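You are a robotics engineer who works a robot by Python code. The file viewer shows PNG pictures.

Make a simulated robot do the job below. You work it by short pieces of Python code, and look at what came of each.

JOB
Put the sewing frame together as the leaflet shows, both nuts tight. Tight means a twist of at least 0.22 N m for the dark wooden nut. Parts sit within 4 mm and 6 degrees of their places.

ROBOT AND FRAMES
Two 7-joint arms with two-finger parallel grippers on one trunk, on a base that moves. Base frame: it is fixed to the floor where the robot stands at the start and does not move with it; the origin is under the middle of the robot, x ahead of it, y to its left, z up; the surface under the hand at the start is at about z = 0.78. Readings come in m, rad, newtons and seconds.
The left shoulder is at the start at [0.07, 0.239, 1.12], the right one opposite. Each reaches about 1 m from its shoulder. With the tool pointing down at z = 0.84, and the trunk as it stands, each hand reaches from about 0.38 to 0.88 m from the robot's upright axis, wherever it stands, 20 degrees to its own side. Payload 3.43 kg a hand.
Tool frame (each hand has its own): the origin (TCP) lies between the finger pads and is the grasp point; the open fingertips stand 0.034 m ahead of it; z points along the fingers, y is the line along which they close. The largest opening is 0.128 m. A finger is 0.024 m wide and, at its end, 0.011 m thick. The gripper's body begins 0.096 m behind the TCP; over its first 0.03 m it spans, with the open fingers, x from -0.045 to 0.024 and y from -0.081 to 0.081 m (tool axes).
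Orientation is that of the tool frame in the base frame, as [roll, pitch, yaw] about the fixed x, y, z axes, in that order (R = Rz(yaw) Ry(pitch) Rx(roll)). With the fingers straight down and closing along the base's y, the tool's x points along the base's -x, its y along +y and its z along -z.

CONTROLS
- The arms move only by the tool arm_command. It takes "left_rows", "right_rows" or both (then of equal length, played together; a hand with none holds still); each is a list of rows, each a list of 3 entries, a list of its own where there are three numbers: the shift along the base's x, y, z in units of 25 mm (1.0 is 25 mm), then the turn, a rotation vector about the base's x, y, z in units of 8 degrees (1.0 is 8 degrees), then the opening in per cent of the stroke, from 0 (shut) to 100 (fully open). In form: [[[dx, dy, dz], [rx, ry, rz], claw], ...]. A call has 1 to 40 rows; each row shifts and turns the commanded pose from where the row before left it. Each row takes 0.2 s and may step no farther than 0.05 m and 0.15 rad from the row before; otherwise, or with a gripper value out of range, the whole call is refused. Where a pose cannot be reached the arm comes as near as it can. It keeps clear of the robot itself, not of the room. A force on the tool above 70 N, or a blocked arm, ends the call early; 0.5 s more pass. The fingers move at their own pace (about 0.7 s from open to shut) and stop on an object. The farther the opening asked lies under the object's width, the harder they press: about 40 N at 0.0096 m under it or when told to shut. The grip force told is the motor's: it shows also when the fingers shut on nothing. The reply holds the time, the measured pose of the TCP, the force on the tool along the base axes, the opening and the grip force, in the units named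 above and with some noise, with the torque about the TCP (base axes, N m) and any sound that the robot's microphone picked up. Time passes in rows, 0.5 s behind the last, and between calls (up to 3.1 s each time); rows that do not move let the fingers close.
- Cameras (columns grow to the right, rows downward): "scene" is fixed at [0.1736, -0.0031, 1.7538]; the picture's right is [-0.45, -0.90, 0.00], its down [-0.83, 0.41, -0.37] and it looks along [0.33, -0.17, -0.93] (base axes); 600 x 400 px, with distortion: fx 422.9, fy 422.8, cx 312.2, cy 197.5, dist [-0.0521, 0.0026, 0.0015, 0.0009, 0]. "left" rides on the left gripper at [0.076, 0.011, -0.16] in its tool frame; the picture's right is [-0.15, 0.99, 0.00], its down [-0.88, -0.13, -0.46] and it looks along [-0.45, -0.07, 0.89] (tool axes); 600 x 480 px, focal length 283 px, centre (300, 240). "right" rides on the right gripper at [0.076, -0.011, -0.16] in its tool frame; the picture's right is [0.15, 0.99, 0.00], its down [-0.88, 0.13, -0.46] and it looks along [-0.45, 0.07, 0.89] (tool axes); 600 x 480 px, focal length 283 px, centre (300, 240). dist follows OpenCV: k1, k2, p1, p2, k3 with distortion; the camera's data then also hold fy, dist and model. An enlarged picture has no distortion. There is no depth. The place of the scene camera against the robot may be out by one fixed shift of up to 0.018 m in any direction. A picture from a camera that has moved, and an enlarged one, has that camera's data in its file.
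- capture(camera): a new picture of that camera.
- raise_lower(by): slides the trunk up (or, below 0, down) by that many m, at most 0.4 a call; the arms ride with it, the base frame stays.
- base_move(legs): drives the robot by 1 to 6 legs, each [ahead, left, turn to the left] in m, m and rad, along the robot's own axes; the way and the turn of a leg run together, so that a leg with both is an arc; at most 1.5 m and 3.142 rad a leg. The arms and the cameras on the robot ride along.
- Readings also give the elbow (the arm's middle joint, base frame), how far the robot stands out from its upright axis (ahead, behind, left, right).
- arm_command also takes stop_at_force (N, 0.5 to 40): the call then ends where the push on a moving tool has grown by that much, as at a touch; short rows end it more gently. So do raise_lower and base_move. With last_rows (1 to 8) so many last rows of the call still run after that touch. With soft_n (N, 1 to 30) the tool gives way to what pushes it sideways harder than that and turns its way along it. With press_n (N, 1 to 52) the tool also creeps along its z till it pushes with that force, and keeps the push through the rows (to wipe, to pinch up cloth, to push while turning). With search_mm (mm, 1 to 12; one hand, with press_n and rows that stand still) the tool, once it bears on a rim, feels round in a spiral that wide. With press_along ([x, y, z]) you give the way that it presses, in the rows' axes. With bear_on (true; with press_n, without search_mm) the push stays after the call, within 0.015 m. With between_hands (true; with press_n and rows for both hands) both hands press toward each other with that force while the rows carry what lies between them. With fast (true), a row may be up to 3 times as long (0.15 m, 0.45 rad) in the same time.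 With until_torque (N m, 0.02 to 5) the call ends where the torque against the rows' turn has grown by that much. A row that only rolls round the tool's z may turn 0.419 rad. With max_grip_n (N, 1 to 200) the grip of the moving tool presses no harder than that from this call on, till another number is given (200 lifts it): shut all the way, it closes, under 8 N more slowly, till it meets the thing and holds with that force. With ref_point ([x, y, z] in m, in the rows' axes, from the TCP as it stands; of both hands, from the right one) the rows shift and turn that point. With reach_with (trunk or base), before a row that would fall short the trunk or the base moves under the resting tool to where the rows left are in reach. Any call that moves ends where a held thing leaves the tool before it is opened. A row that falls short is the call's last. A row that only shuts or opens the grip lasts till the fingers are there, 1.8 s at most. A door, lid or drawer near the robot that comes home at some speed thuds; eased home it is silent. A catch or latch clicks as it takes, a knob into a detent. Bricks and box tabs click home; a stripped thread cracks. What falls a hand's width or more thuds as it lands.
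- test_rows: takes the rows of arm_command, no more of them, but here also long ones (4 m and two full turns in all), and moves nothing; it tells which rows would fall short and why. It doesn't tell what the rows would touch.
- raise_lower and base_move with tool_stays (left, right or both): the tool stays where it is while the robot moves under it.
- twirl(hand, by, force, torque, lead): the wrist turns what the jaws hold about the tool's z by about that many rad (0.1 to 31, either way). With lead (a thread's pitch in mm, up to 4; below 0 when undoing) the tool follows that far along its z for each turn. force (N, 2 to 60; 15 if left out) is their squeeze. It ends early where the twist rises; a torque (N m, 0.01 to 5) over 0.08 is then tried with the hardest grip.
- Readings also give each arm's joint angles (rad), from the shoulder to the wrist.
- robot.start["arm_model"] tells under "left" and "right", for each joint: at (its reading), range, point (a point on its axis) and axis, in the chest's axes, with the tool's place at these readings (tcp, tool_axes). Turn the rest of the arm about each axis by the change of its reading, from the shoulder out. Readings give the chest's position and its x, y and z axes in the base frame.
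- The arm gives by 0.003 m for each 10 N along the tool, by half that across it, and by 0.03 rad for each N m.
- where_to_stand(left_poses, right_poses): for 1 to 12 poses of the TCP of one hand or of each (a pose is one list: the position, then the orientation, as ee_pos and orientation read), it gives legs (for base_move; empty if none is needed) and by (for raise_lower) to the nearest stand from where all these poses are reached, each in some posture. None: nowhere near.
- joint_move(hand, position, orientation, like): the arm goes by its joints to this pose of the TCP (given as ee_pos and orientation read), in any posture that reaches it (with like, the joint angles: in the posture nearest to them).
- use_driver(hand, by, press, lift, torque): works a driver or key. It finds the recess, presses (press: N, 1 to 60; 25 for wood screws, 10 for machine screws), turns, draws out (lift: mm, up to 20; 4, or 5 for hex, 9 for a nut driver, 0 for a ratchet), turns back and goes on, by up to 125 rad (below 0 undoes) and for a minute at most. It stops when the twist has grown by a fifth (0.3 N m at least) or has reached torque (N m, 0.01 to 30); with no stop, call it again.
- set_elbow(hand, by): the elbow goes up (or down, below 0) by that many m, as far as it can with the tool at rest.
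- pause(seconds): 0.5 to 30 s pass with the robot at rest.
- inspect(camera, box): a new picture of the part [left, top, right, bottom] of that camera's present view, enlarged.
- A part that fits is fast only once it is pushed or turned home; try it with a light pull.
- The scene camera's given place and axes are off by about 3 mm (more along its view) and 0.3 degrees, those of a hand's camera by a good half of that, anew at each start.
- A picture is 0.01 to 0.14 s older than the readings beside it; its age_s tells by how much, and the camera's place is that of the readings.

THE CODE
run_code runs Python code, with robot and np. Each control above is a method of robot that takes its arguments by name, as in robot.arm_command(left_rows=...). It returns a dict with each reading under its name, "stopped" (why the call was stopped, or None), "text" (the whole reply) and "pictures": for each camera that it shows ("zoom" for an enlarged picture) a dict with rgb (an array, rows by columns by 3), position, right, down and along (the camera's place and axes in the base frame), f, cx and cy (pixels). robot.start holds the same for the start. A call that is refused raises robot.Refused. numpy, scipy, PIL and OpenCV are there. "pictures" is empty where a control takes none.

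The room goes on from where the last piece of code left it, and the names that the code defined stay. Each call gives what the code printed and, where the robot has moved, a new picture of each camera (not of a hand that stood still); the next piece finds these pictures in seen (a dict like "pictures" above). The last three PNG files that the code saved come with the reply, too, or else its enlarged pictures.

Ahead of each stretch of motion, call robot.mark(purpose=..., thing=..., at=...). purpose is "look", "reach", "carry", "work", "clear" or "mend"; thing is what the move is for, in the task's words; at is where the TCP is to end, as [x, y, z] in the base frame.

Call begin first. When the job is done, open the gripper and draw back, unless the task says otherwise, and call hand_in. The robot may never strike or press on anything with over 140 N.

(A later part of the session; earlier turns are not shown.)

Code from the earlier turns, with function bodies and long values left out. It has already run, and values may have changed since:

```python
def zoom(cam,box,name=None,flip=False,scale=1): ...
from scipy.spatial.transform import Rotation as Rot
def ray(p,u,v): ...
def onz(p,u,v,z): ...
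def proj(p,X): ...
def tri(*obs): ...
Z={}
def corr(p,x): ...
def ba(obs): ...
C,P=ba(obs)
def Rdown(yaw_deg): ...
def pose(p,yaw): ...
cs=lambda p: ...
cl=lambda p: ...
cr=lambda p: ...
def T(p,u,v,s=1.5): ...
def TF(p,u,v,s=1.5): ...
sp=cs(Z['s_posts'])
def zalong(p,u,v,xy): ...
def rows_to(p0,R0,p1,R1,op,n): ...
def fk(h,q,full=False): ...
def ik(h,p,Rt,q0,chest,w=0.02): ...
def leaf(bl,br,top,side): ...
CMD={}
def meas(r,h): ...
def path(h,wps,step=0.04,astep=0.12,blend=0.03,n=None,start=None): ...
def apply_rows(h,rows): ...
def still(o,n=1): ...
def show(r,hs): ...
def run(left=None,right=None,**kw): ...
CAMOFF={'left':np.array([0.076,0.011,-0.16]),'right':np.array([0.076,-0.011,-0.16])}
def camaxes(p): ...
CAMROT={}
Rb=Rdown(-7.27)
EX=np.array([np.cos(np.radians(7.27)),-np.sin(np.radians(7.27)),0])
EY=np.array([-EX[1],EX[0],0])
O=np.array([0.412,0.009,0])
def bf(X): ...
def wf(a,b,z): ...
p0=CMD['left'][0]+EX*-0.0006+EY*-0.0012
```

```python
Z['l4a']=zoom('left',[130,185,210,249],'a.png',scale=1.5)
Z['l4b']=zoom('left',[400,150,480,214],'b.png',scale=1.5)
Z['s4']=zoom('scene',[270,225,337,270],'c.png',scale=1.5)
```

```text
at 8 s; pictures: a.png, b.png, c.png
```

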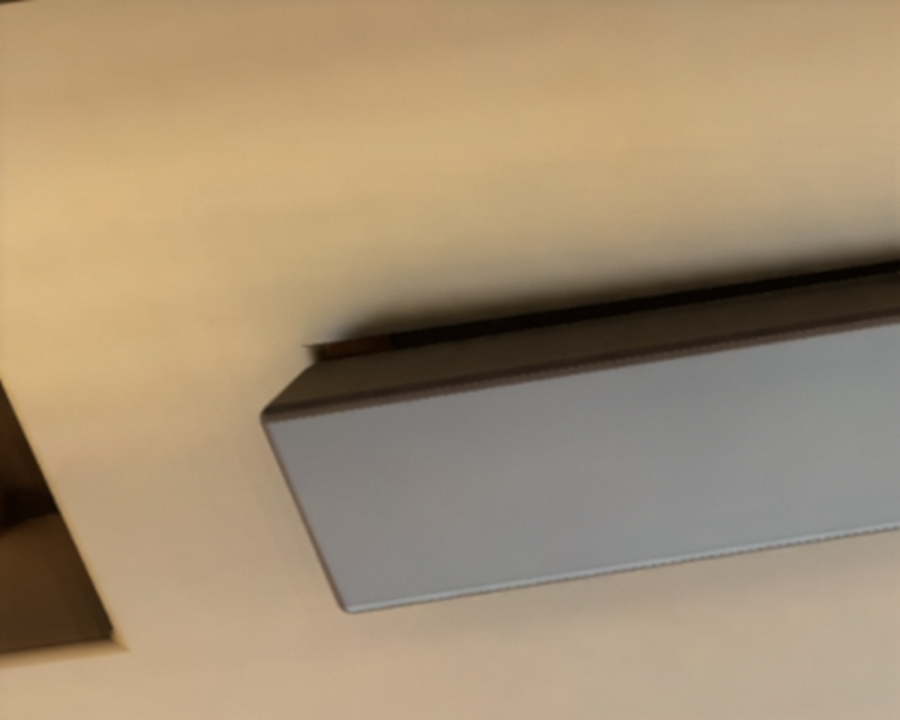

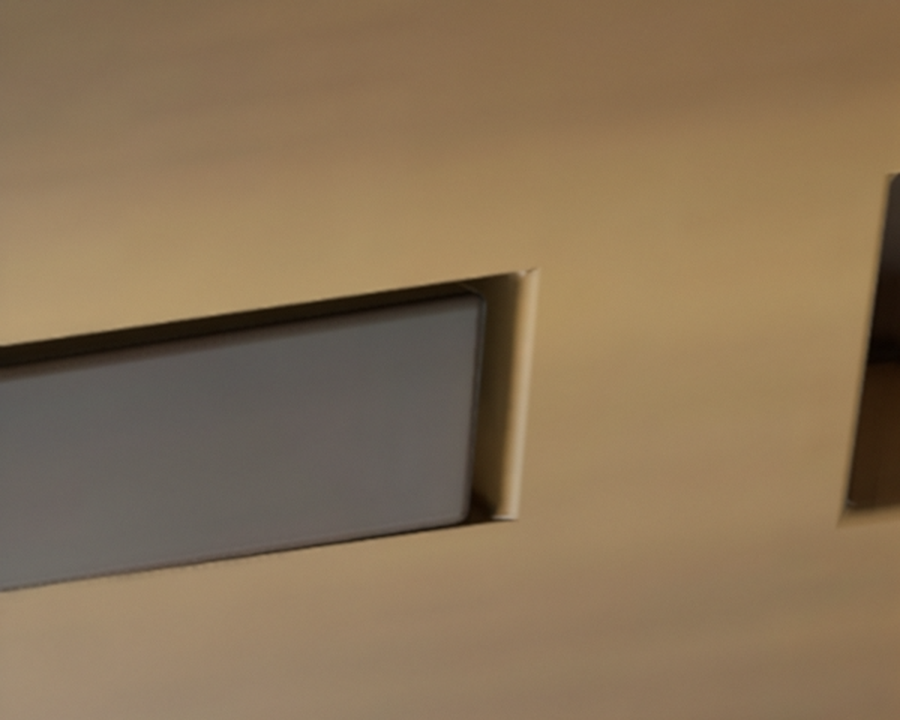

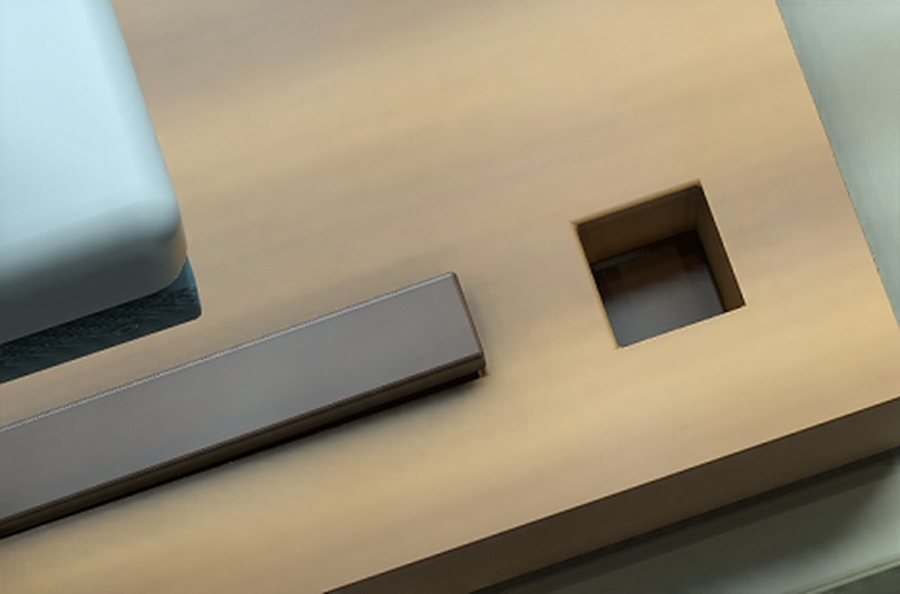

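```python
p0=CMD['left'][0]+EX*-0.0003+EY*0.0011
Rc=CMD['left'][1]
r=run(left=path('left',[(p0,Rc,0)],n=2)+[[[0,0,-0.06],[0,0,0],0]]*6,stop_at_force=8)
Z['l5']=zoom('left',[100,100,500,330],'a.png',scale=1.5)
print(Z['l5']['position'])
```

```text
t 9.9 stopped: stopped in row 6 (left hand): the force on the tool changed by as much as was asked; the commanded pose now lies on the row's line, as far along as the tool got
left pos [0.411  0.0091 0.8722] cmd-meas mm [0. 0. 0.] rot err deg [0. 0. 0.] F [-0.1, 1.4, 0.2] T [-0.05, -0.01, -0.01] open 0.0118 grip 24.9 q [ 1.59  0.31 -1.63  2.22 -1.59  1.52 -1.36]
  > left joints allow a turn about the tool's z of: [1.571, -4.363]
  > stopped in row 6 (left hand): the force on the tool changed by as much as was asked; the commanded pose now lies on the row's line, as far along as the tool got
[0.3378 0.0301 1.0313]
at 10 s; pictures: scene, a.png
```

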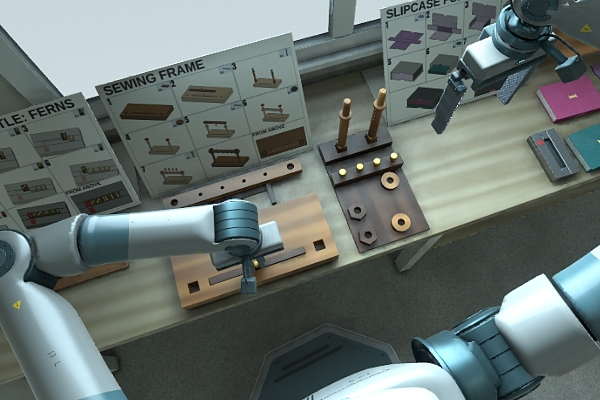

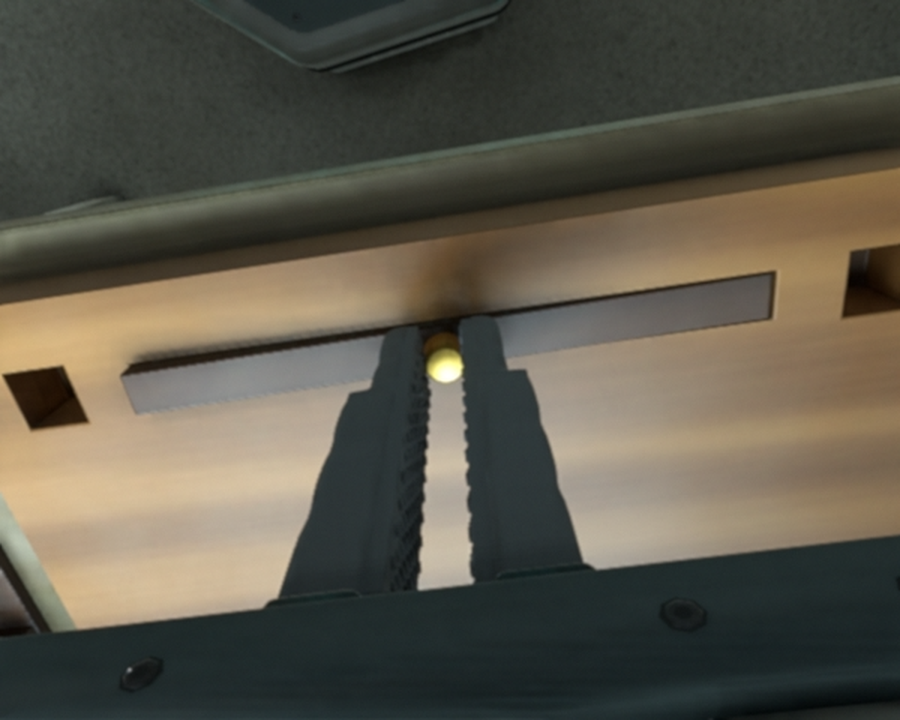

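```python
Z['l5a']=zoom('left',[130,185,210,249],'a.png',scale=1.5)
Z['l5b']=zoom('left',[400,150,480,214],'b.png',scale=1.5)
Z['r5']=zoom('right',[465,145,545,209],'c.png',scale=1.5)
```

```text
at 10 s; pictures: a.png, b.png, c.png
```

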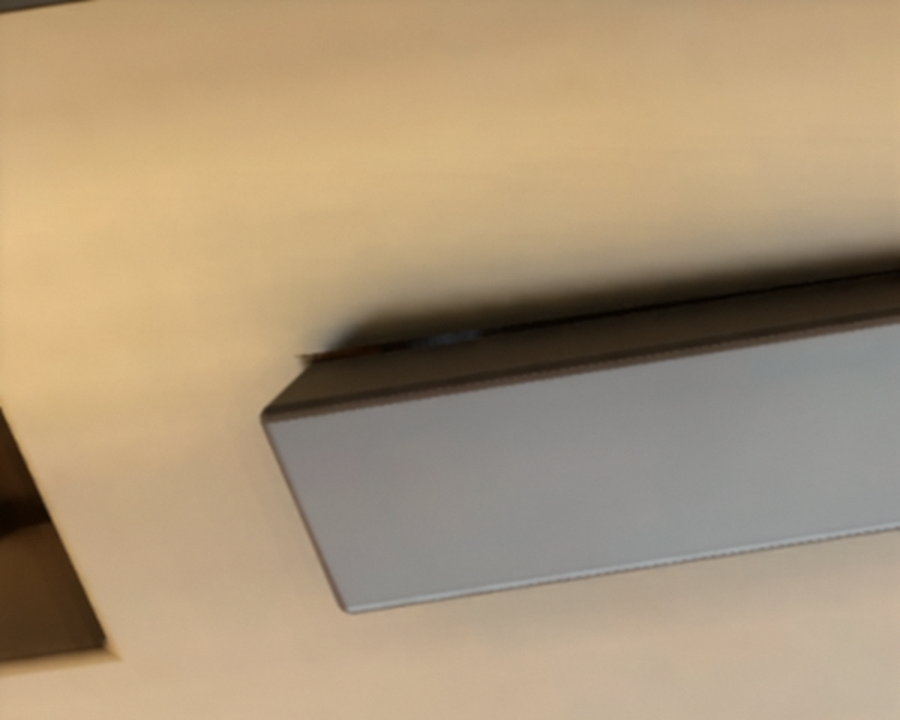

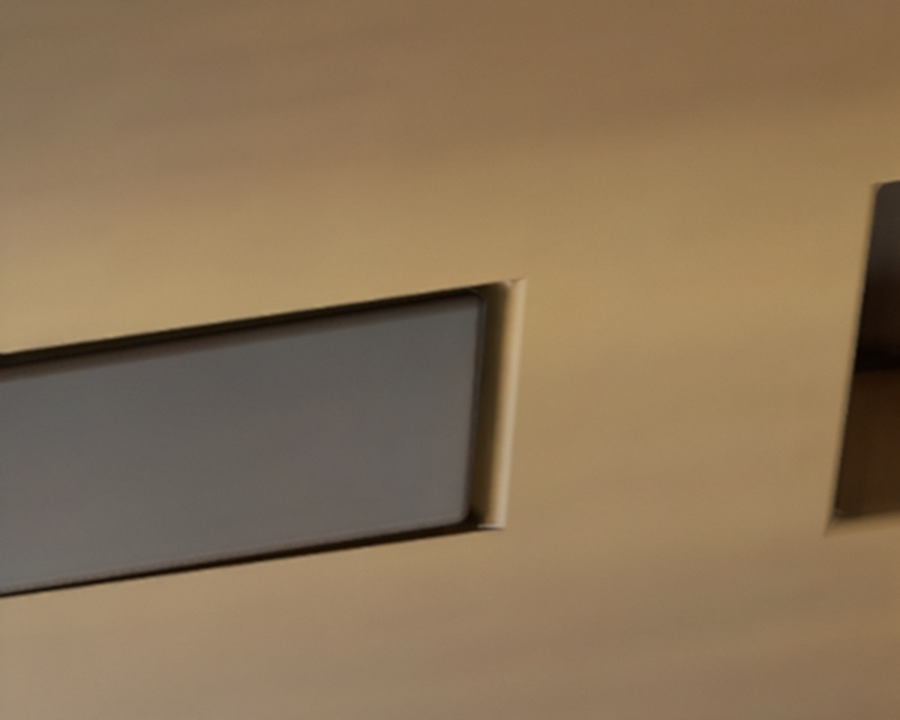

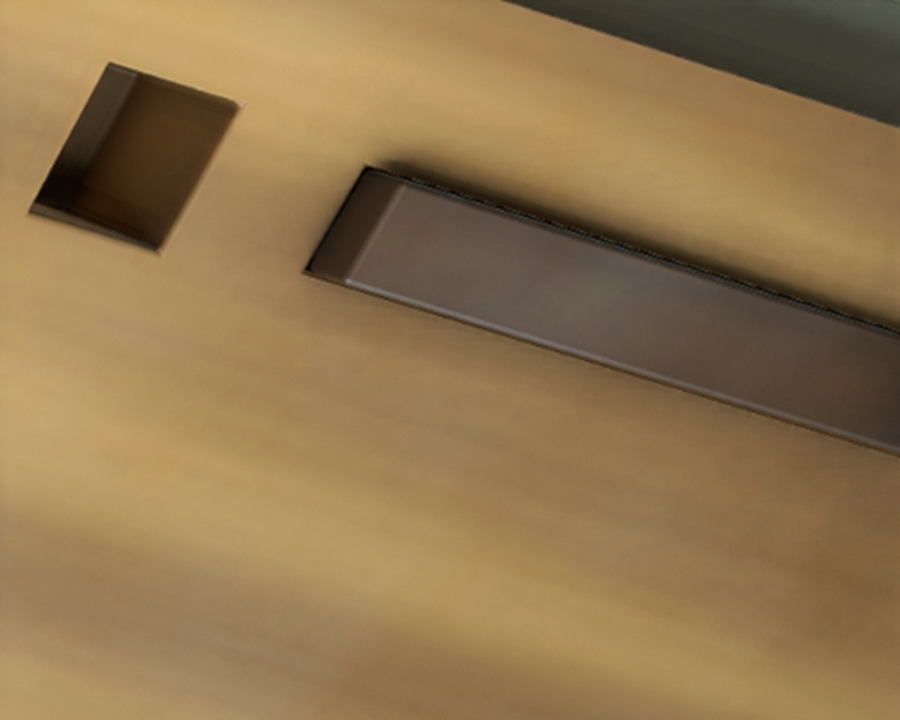

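```python
robot.mark(purpose='work',thing='press the strip home in the slot',at=[0.4115,0.010,0.867])
p0=CMD['left'][0]+EX*0.0003+EY*0.0007
Rc=CMD['left'][1]
r=run(left=path('left',[(p0,Rc,0)],n=2)+[[[0,0,-0.06],[0,0,0],0]]*8,stop_at_force=15)
Z['l6']=zoom('left',[100,100,500,330],'a.png',scale=1.5)
Z['l6a']=zoom('left',[130,185,210,249],'b.png',scale=1.5)
Z['l6b']=zoom('left',[400,150,480,214],'c.png',scale=1.5)
print(Z['l6']['position'])
```

```text
t 12.4 stopped: None
left pos [0.412  0.0102 0.8647] cmd-meas mm [-0.6 -0.4 -4.5] rot err deg [ 0.01  0.06 -0.  ] F [-1.4, -0.7, 13.2] T [-0.01, 0.05, -0.01] open 0.0118 grip 24.4 q [ 1.57  0.31 -1.64  2.22 -1.61  1.52 -1.36]
  > left joints allow a turn about the tool's z of: [1.571, -4.363]
[0.337  0.03   1.0248]
at 12 s; pictures: scene, left, a.png, b.png, c.png
```

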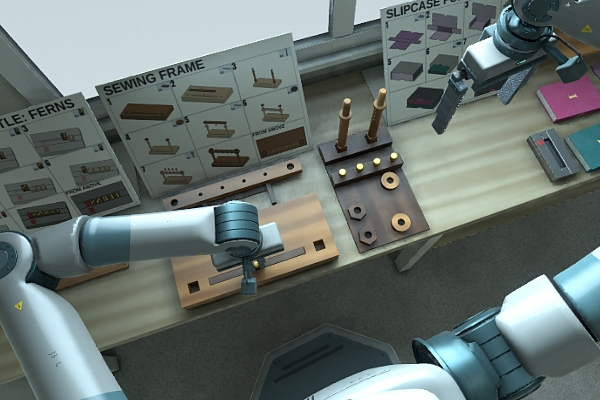

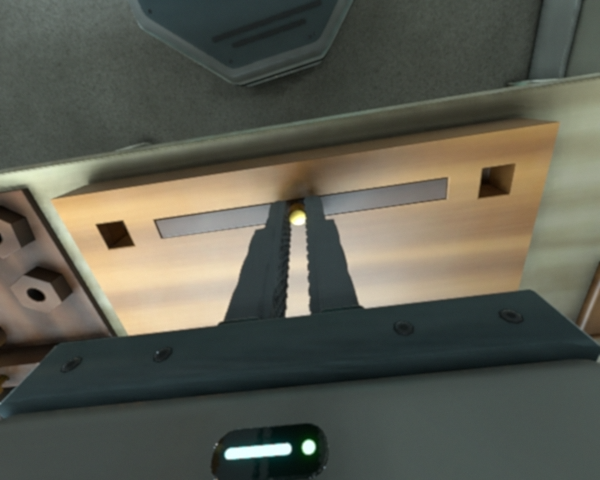

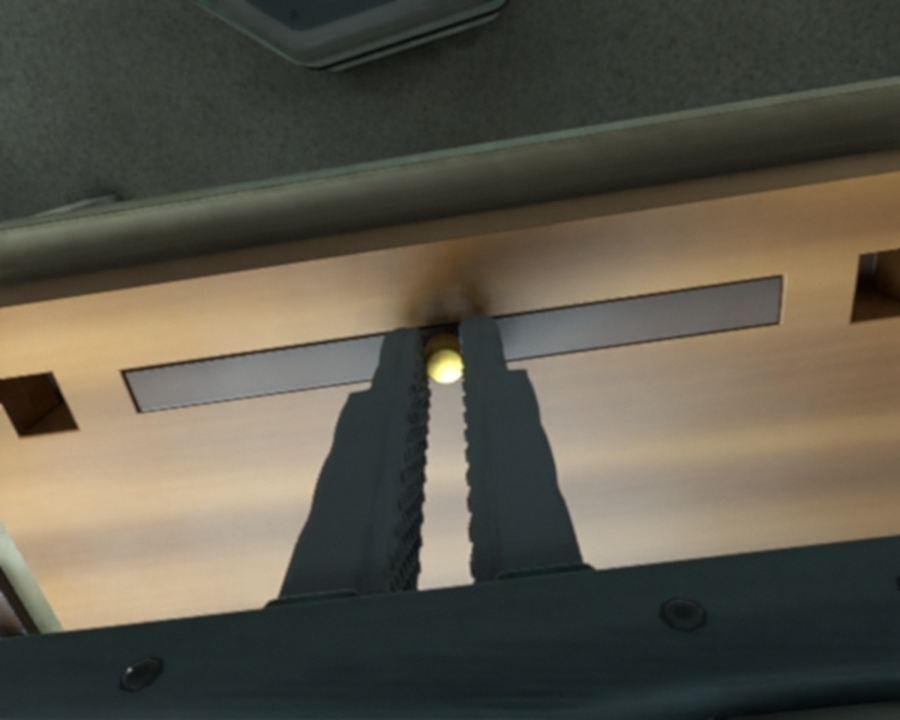

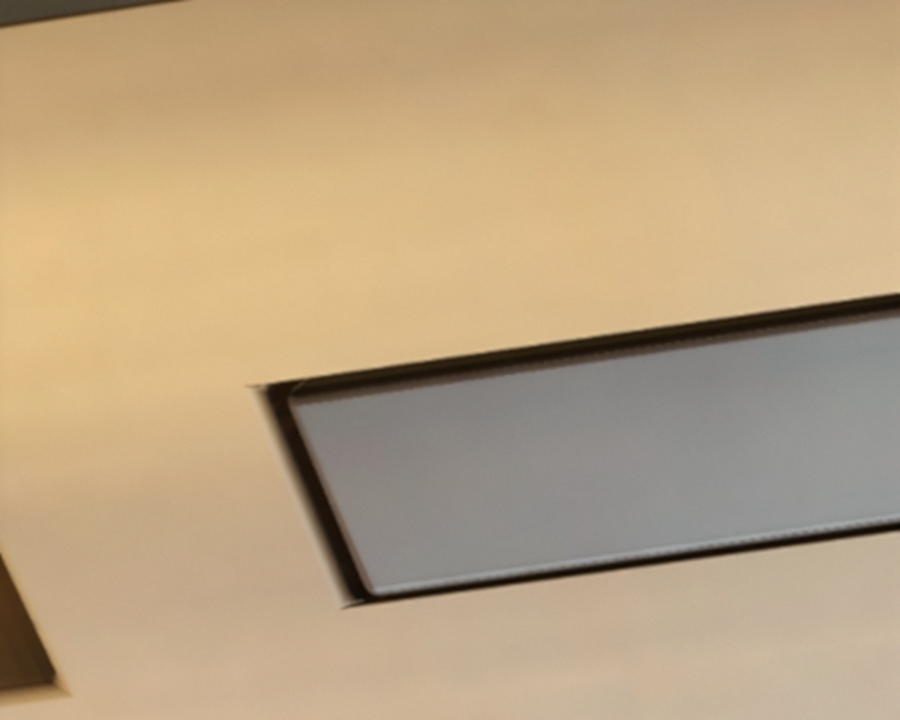

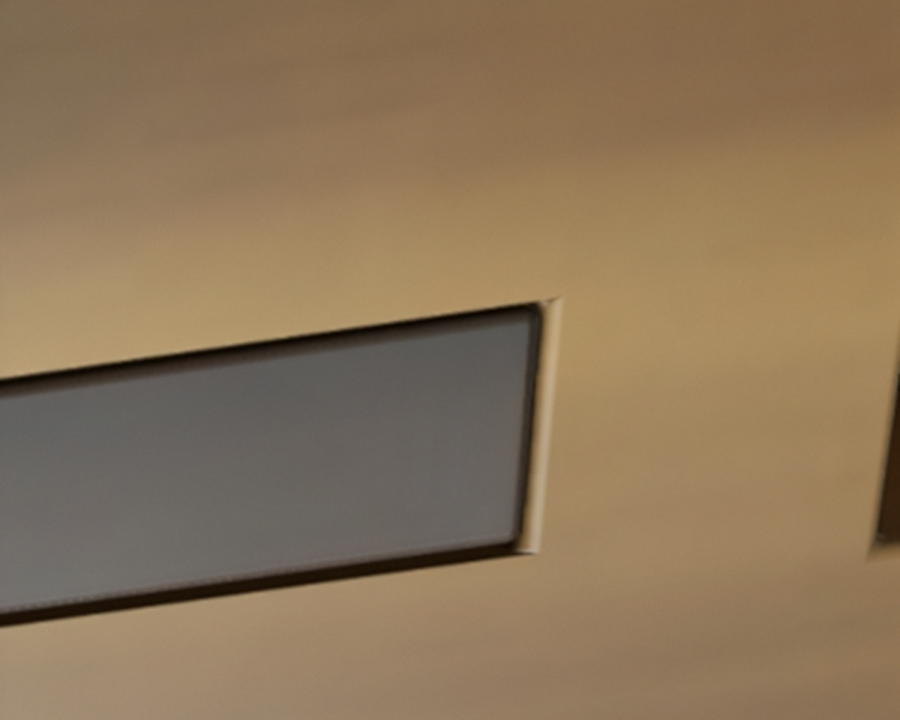

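```python
robot.mark(purpose='work',thing='light pull on the strip',at=[0.412,0.010,0.867])
r=run(left=[[[0,0,0.13],[0,0,0],0]]*2+still(0,2))
Z['l7a']=zoom('left',[130,185,210,249],'b.png',scale=1.5)
print(Z['l7a']['position'])
```

```text
t 13.2 stopped: None
left pos [0.4111 0.0102 0.8661] cmd-meas mm [ 0.3 -0.4  0.6] rot err deg [-0.16  0.08 -0.  ] F [-0.5, -0.4, -0.3] T [-0.01, 0.04, -0.03] open 0.0118 grip 24.2 q [ 1.58  0.31 -1.63  2.22 -1.61  1.52 -1.36]
  > left joints allow a turn about the tool's z of: [1.571, -4.363]
[0.3373 0.0297 1.0261]
at 13 s; pictures: scene, b.png
```

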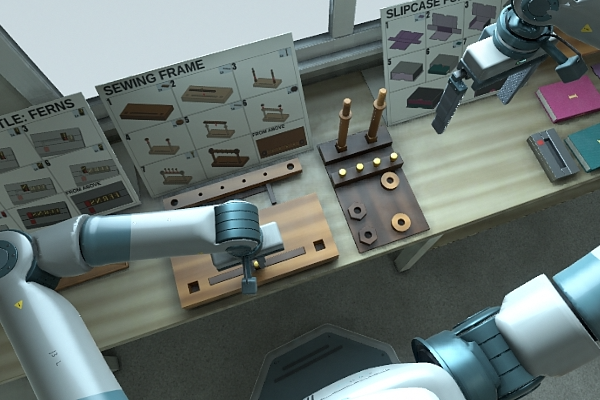

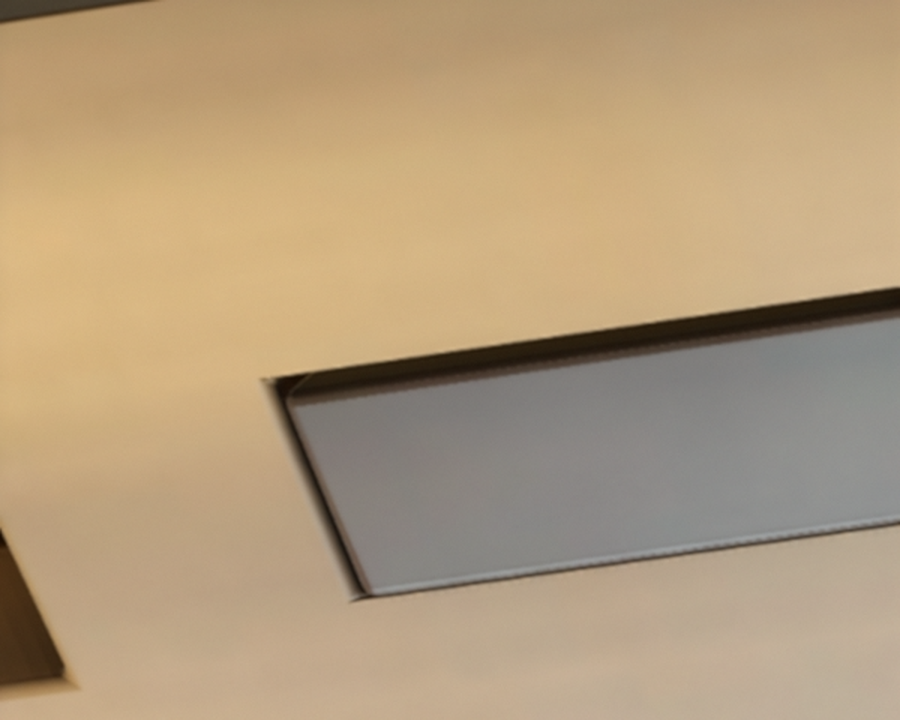

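```python
robot.mark(purpose='work',thing='seat the strip in the slot',at=[0.412,0.010,0.8645])
r=run(left=[[[0,0,-0.1],[0,0,0],0]]*2+still(0,1))
robot.mark(purpose='clear',thing='strip',at=[0.48,0.39,1.02])
rows=still(22,1)
r=run(left=rows)
p=CMD['left'][0]
rows=path('left',[(p+[0,0,0.06],Rb,25),([0.48,0.39,1.02],Rdown(-7.3),35)],step=0.042)
r=run(left=rows)
```

```text
t 13.9 stopped: None
left pos [0.4123 0.0095 0.8651] cmd-meas mm [-0.9  0.3 -3.4] rot err deg [-0.11  0.07 -0.  ] F [-1.0, 0.1, 7.7] T [0.0, 0.05, 0.02] open 0.0118 grip 25.0 q [ 1.57  0.31 -1.64  2.22 -1.61  1.52 -1.36]
  > left joints allow a turn about the tool's z of: [1.571, -4.363]
t 15.3 stopped: None
left pos [0.4127 0.0094 0.8656] cmd-meas mm [-1.3  0.4 -3.9] rot err deg [-0.03 -0.23 -0.06] F [0.6, -0.4, 1.1] T [0.02, 0.03, 0.0] open 0.0276 grip 0.1 q [ 1.57  0.31 -1.63  2.21 -1.61  1.52 -1.36]
  > left joints allow a turn about the tool's z of: [1.571, -4.363]
t 19.1 stopped: None
left pos [0.4801 0.3912 1.0182] cmd-meas mm [-0.1 -1.2  1.8] rot err deg [-0.06  0.24  0.07] F [-0.7, 0.5, 0.7] T [0.0, 0.02, -0.01] open 0.0449 grip 0.1 q [ 1.76  1.2  -1.42  2.07 -1.35  1.82 -2.36]
  > left joints allow a turn about the tool's z of: [0.524, -5.411]
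at 19 s; pictures: scene, left
```

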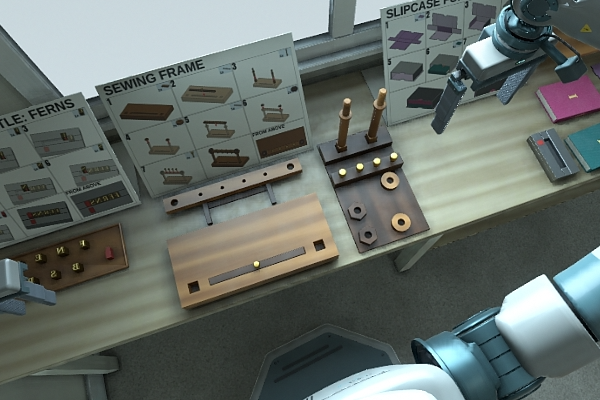

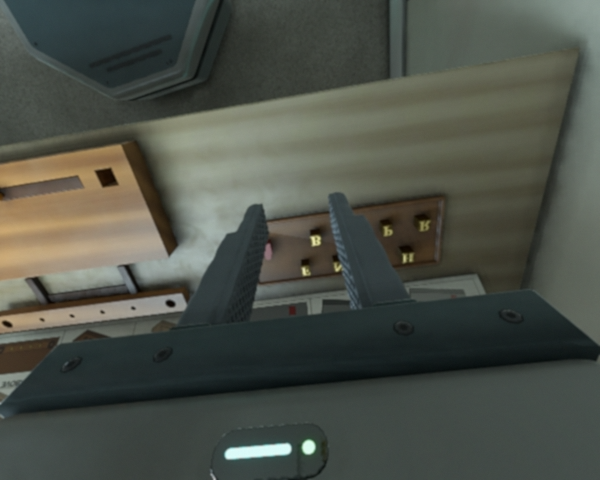

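```python
print(r['text'])
chn=np.array(r['chest position'])
q0=np.array(r['right_joint angles'])
tgt=np.array([0.5932,-0.2942,1.10])
q1,e=ik('right',tgt,Rdown(-7.4),np.array([2.04,0.82,-1.82,1.73,-1.24,1.63,-2.14]),chn)
print(q1,e)
for t in np.linspace(0,1,11):
    a,b,pj,_=fk('right',q0+(q1-q0)*t,True)
    print(round(t,1),a+chn,b[:,2],'elbow',pj[3]+chn)
Z['s_posts2']=zoom('scene',[325,125,392,170],'a.png',scale=1.5)
Z['r_posts']=zoom('right',[300,222,380,262],'b.png',scale=1.5)
```

```text
time_s: 19.1
left_ee_pos: [0.4801, 0.3912, 1.0182]
left_orientation: [3.14, 0.004, 3.013]
left_force: [-0.7, 0.5, 0.7]
left_torque: [0.0, 0.02, -0.01]
left_opening: 0.0449
left_grasp_force: 0.1
left_joint angles: [1.761, 1.197, -1.419, 2.073, -1.351, 1.82, -2.361]
left_elbow: [0.2495, 0.6283, 1.1621]
right_ee_pos: [0.4184, -0.4331, 1.152]
right_orientation: [3.141, -0.001, 3.14]
right_force: [0.0, 0.0, -0.2]
right_torque: [0.0, -0.01, 0.0]
right_opening: 0.1282
right_grasp_force: 0.1
right_joint angles: [-0.098, 2.112, 0.454, 1.993, -0.944, 1.621, -2.55]
right_elbow: [0.1232, -0.6017, 1.3535]
left joints allow a turn about the tool's z of: [0.524, -5.411]
trunk travel left (down, up): [-0.602, 0.338]
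robot x, y, heading: [-0.0011, 0.0003, -0.003]
stands out: [0.534, 0.299, 0.703, 0.687]
chest position: [0.0034, 0.0006, 1.1236]
chest axes: [[1.0, 0.0, -0.0027], [0.0, 1.0, 0.0], [0.0027, 0.0, 1.0]]
[ 2.1236  0.7979 -1.8356  1.6636 -1.1772  1.6774 -2.1768] 9.600633547206934e-05
0.0 [ 0.4143 -0.4313  1.1553] [ 0.0034 -0.0003 -1.    ] elbow [ 0.1207 -0.5964  1.3544]
0.1 [ 0.3999 -0.4807  1.1383] [ 0.05    0.1168 -0.9919] elbow [ 0.0785 -0.6267  1.3053]
0.2 [ 0.3955 -0.5083  1.1071] [ 0.0844  0.2417 -0.9667] elbow [ 0.0599 -0.6487  1.247 ]
0.3 [ 0.4056 -0.5127  1.0707] [ 0.0971  0.3591 -0.9282] elbow [ 0.0663 -0.6617  1.189 ]
0.4 [ 0.4294 -0.4955  1.0386] [ 0.0819  0.4532 -0.8877] elbow [ 0.0957 -0.6655  1.1407]
0.5 [ 0.462  -0.4613  1.0175] [ 0.0414  0.5092 -0.8597] elbow [ 0.1425 -0.6601  1.1098]
0.6 [ 0.4969 -0.4169  1.0104] [-0.0125  0.5156 -0.8567] elbow [ 0.199  -0.646   1.1016]
0.7 [ 0.5288 -0.3705  1.0165] [-0.0602  0.4655 -0.883 ] elbow [ 0.256  -0.624   1.1181]
0.8 [ 0.5553 -0.3303  1.0336] [-0.0811  0.3581 -0.9302] elbow [ 0.3045 -0.5951  1.158 ]
0.9 [ 0.5765 -0.3033  1.0609] [-0.0611  0.1989 -0.9781] elbow [ 0.3369 -0.5605  1.2168]
1.0 [ 0.5932 -0.2942  1.1   ] [ 0.  0. -1.] elbow [ 0.3473 -0.5213  1.2878]
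at 19 s; pictures: a.png, b.png
```

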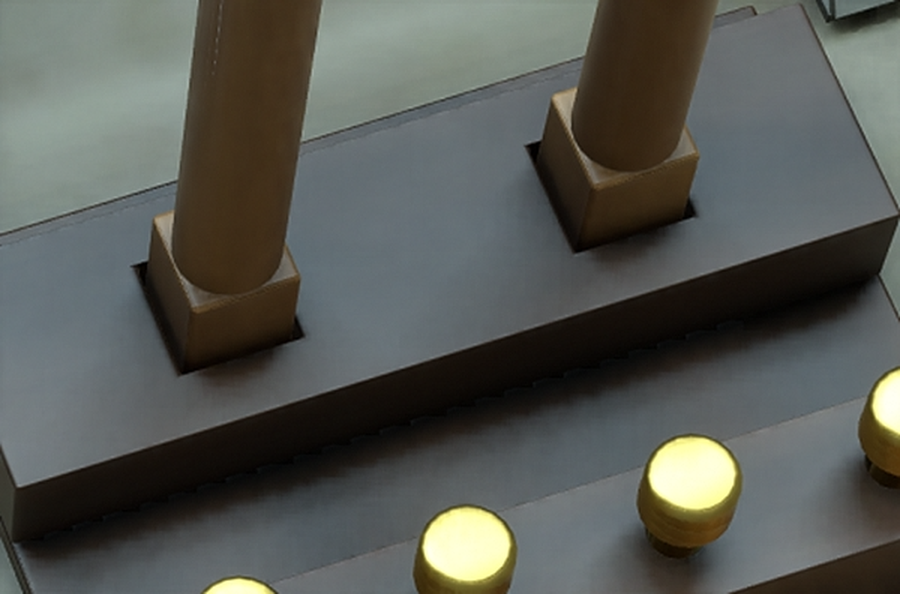

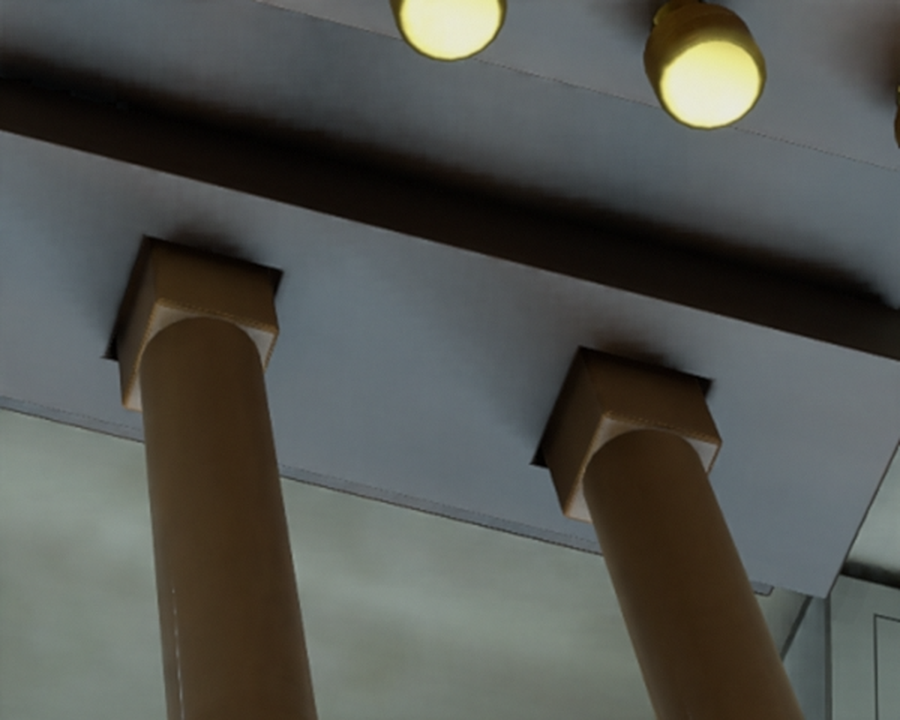

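```python
for tgt in ([0.55,-0.30,1.14],[0.52,-0.31,1.15],[0.5,-0.32,1.10],[0.48,-0.33,1.06],[0.45,-0.36,1.06]):
    q1,e=ik('right',np.array(tgt),Rdown(-7.4),np.array([2.04,0.82,-1.82,1.73,-1.24,1.63,-2.14]),chn)
    tr=[fk('right',q0+(q1-q0)*t) for t in np.linspace(0,1,21)]
    zs=[a[2]+chn[2] for a,b in tr]
    dmin=1
    for a,b in tr:
        for sy in (-0.075,0.075):
            for sz in (0.034,0,-0.05,-0.096):
                f=a+chn+b@np.array([0,sy,sz])
                for k in ('postL','postR'):
                    d=f-P[k]; d[2]=max(d[2],0); dmin=min(dmin,np.linalg.norm(d))
    print(tgt,np.round(q1,2),'min z',round(min(zs),3),'clear',round(dmin,3))
```

```text
[0.55, -0.3, 1.14] [ 2.23  0.85 -1.83  1.75 -1.11  1.73 -2.13] min z 1.038 clear 0.064
[0.52, -0.31, 1.15] [ 2.27  0.9  -1.82  1.82 -1.08  1.76 -2.1 ] min z 1.049 clear 0.092
[0.5, -0.32, 1.1] [ 2.19  0.98 -1.79  1.96 -1.14  1.72 -2.04] min z 1.034 clear 0.103
[0.48, -0.33, 1.06] [ 2.12  1.06 -1.77  2.07 -1.2   1.69 -2.01] min z 1.018 clear 0.111
[0.45, -0.36, 1.06] [ 2.13  1.16 -1.74  2.13 -1.2   1.74 -2.03] min z 1.024 clear 0.134
at 19 s; pictures: none, as the robot has not moved
```

```python
robot.mark(purpose='reach',thing='first post',at=[0.593,-0.294,1.008])
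tgt=np.array([0.50,-0.32,1.075])
q1,e=ik('right',tgt,Rdown(-7.4),np.array([2.04,0.82,-1.82,1.73,-1.24,1.63,-2.14]),chn)
ps=pose(tgt,-7.4)
r=robot.joint_move(hand='right',position=ps[:3],orientation=ps[3:],like=[float(x) for x in q1])
CMD['right']=[tgt,Rdown(-7.4),100];show(r,['right'])
if not r['stopped']:
    r=run(right=path('right',[([0.585,-0.2962,1.075],Rdown(-7.4),35),([0.593,-0.2942,1.062],Rdown(-7.4),28)],step=0.03))
    Z['r8']=zoom('right',[230,110,370,290],'a.png',scale=1.5)
    print(Z['r8']['position'])
```

```text
t 26.3 stopped: None
right pos [ 0.5    -0.3195  1.0745] cmd-meas mm [ 0.  -0.5  0.5] rot err deg [0.04 0.05 0.14] F [0.3, 0.1, 0.2] T [-0.02, -0.01, 0.0] open 0.1282 grip 0.1 q [ 2.11  1.   -1.73  2.   -1.19  1.72 -2.  ]
t 27.7 stopped: None
right pos [ 0.5929 -0.2949  1.0622] cmd-meas mm [ 0.1  0.7 -0.2] rot err deg [-0.15 -0.04  0.2 ] F [0.0, -0.2, 0.1] T [0.01, 0.07, 0.0] open 0.0357 grip 0.1 q [ 2.02  0.83 -1.74  1.73 -1.25  1.68 -2.12]
  > right joints allow a turn about the tool's z of: [5.411, -0.873]
[ 0.518  -0.2956  1.221 ]
at 28 s; pictures: scene, right, a.png
```

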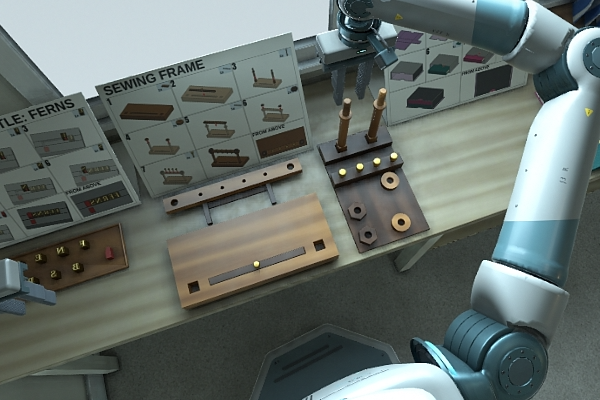

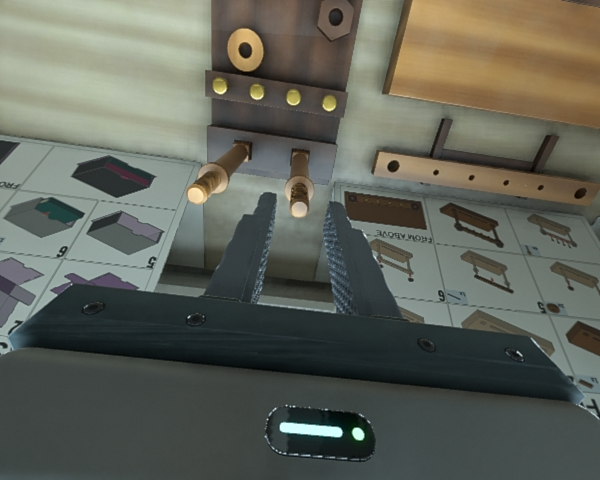

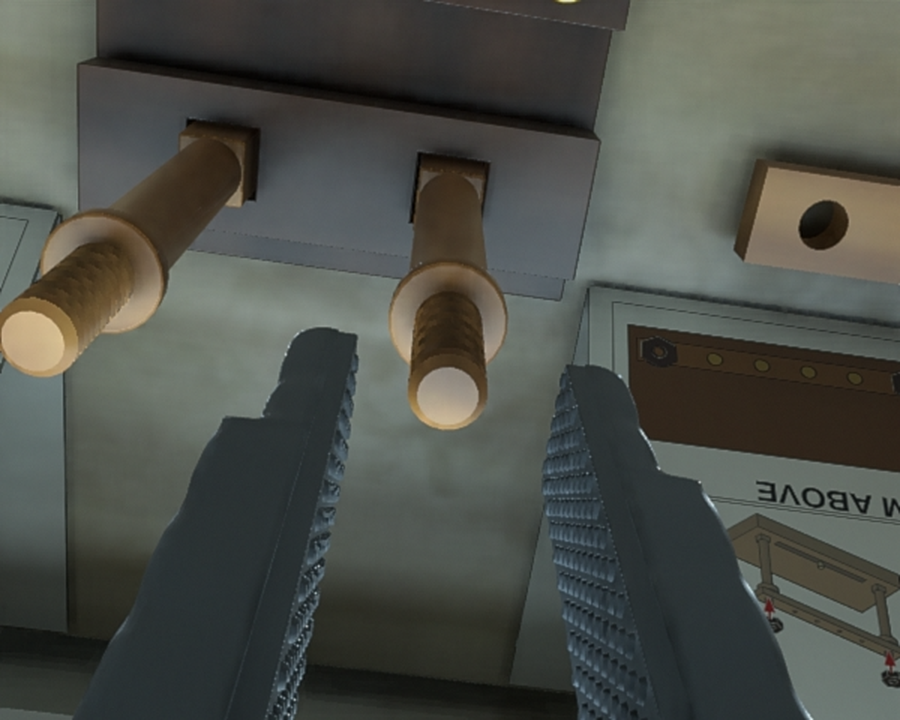

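```python
for h,s in (('left',1),('right',-1)):
    rr=np.array([-0.1485*s,0.989,0]);rr/=np.linalg.norm(rr)
    a=np.array([-0.4513,-0.0678*s,0.8898]);a-=rr*(a@rr);a/=np.linalg.norm(a)
    CAMROT[h]=np.stack([rr,np.cross(a,rr),a],1)
def tcam(p,h):
    q=dict(p);q['position']=CAMOFF[h];q['right'],q['down'],q['along']=CAMROT[h].T;return q
def toolpose(p,h):
    Rm=Rot.from_matrix(camaxes(p)@CAMROT[h].T);return np.array(p['position'])-Rm.apply(CAMOFF[h]),Rm
p=Z['r8'];tp=tcam(p,'right')
print('tool',toolpose(p,'right')[0],np.degrees((toolpose(p,'right')[1]*Rdown(-7.4).inv()).as_rotvec()))
a=onz(*T(tp,357,334),0.034);b=onz(*T(tp,568,365),0.034);print('tips',a,b,(a+b)/2)
print('top',onz(*T(p,448,397),1.017),tri(T(p,448,397),T(sp,319,143)), 'in tool',onz(*T(tp,448,397),1.062-1.017))
print('topR',tri(T(p,32,341),T(sp,584,66)))
print('collar',tri(T(p,448,320),T(sp,305,243)))
for u,v in [(419,152),(490,162),(409,220),(187,118),(260,128),(256,201),(79,64),(599,139),(575,279)]: print('rack',onz(*T(p,u,v),0.8235))
a=onz(*T(tcam(Z['l1k'],'left'),200,289),0.034);b=onz(*T(tcam(Z['l1k'],'left'),619,228),0.034);print('left tips',a,b,(a+b)/2)
Z['r8b']=zoom('right',[190,0,370,130],'a.png',scale=1.5)
Z['r8c']=zoom('right',[270,130,330,225],'b.png',scale=1.5)
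```

```text
tool [ 0.5946 -0.2945  1.0609] [ 0.1122  0.0826 -0.2635]
tips [ 0.0119 -0.0181  0.034 ] [0.0118 0.0201 0.034 ] [0.0119 0.001  0.034 ]
top [ 0.5957 -0.2944  1.017 ] (array([ 0.5951, -0.2947,  1.0167]), [0.79, 0.79]) in tool [-0.0016  0.0003  0.045 ]
topR (array([ 0.5872, -0.3754,  1.0115]), [0.92, 0.92])
collar (array([ 0.5955, -0.2948,  0.9659]), [0.76, 0.76])
rack [ 0.5814 -0.3043  0.8235]
rack [ 0.5843 -0.2802  0.8235]
rack [ 0.6042 -0.3078  0.8235]
rack [ 0.5717 -0.3818  0.8235]
rack [ 0.5745 -0.3577  0.8235]
rack [ 0.5985 -0.3605  0.8235]
rack [ 0.5554 -0.4156  0.8235]
rack [ 0.5763 -0.2437  0.8235]
rack [ 0.6241 -0.2487  0.8235]
left tips [ 0.011 -0.019  0.034] [0.011  0.0148 0.034 ] [ 0.011  -0.0021  0.034 ]
at 28 s; pictures: a.png, b.png
```

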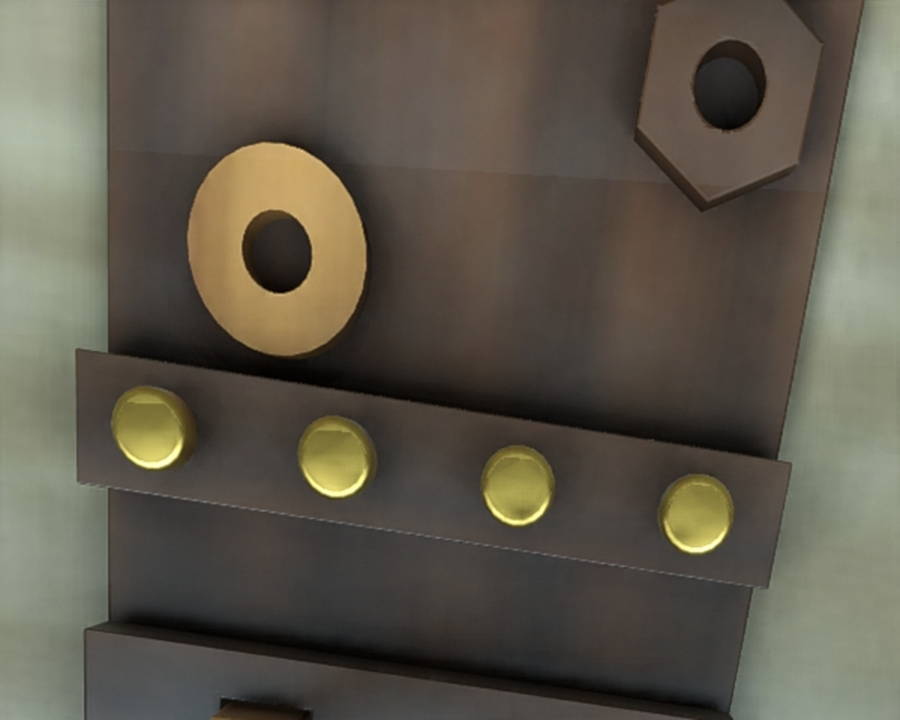

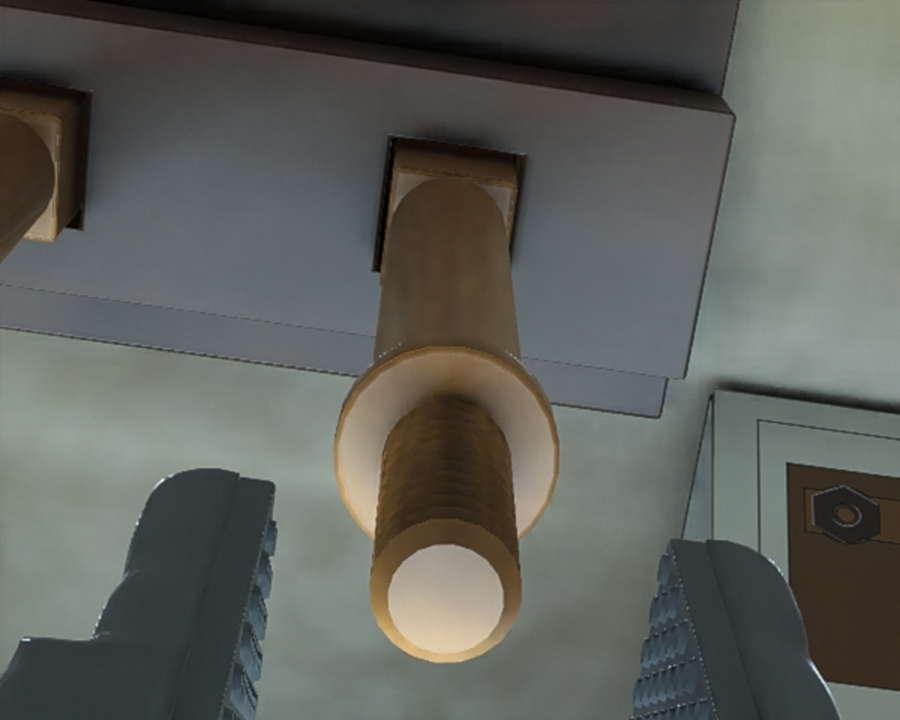

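```python
Rr=Rdown(-7.2)
p0=CMD['right'][0]+EX*0.0015+EY*-0.0007
rows=path('right',[([p0[0],p0[1],1.045],Rr,26),([p0[0],p0[1],1.006],Rr,20)],step=0.025,blend=0.005)+still(0,1)
r=run(right=rows,max_grip_n=40)
Z['r9']=zoom('right',[260,130,340,270],'a.png',scale=1.5)
print(toolpose(Z['r9'],'right')[0],CMD['right'][0])
```

```text
t 29.3 stopped: None
right pos [ 0.5928 -0.2952  1.0059] cmd-meas mm [1.6 0.1 0.1] rot err deg [ 0.01 -0.23 -0.12] F [0.1, 0.0, -0.5] T [-0.02, 0.0, -0.02] open 0.0141 grip 40.0 q [ 1.95  0.85 -1.78  1.78 -1.31  1.6  -2.11]
  > right joints allow a turn about the tool's z of: [5.236, -0.873]
[ 0.5949 -0.2947  1.0076] [ 0.5944 -0.2951  1.006 ]
at 29 s; pictures: scene, right, a.png
```

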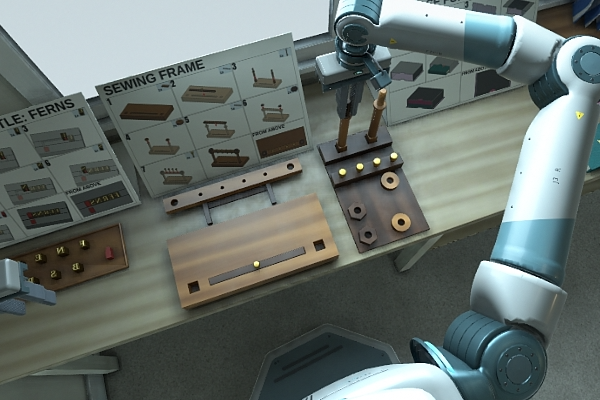

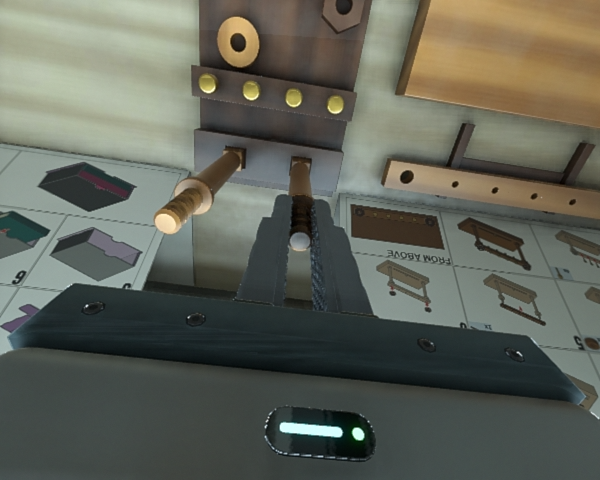

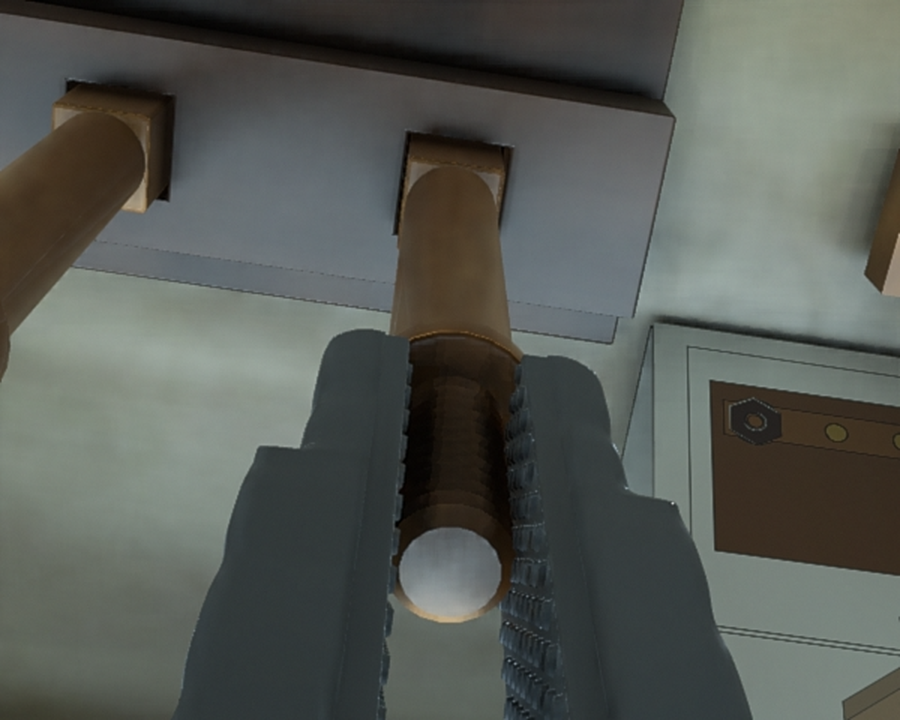

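```python
SL=wf(-0.0005,0.143,0);SR=wf(-0.0005,-0.1435,0)
p0=CMD['right'][0]
Rr=Rdown(-7.3)
rows=path('right',[(p0+[0,0,0.078],Rdown(-7.2),0),(SL+[0,0,1.084],Rr,0),(SL+[0,0,1.05],Rr,0)],step=0.035,blend=0.028)
t=robot.test_rows(right_rows=rows)['text'];print(len(rows),t)
if 'every row' in t:
    robot.mark(purpose='carry',thing='first post into the left socket',at=[float(SL[0]),float(SL[1]),1.01])
    r=run(right=rows)
    Z['r10']=zoom('right',[270,135,330,195],'a.png',scale=1.5)
    Z['l10']=zoom('left',[60,135,160,215],'b.png',scale=1.5)
    print(toolpose(Z['r10'],'right')[0],CMD['right'][0])
```

```text
18 every row is in reach
t 31.5 stopped: stopped in row 9 (right hand): the held thing left the tool; the commanded pose is now the measured one
right pos [ 0.5445 -0.1574  1.083 ] cmd-meas mm [0. 0. 0.] rot err deg [0. 0. 0.] F [0.2, -0.6, -0.1] T [0.04, 0.03, 0.07] open 0.0 grip 28.8 q [ 2.06  0.62 -1.69  1.85 -1.15  1.62 -1.8 ]
  > right joints allow a turn about the tool's z of: [5.236, -1.222]
  > stopped in row 9 (right hand): the held thing left the tool; the commanded pose is now the measured one
[ 0.546  -0.1554  1.082 ] [ 0.5445 -0.1574  1.083 ]
at 32 s; pictures: scene, right, a.png, b.png
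```

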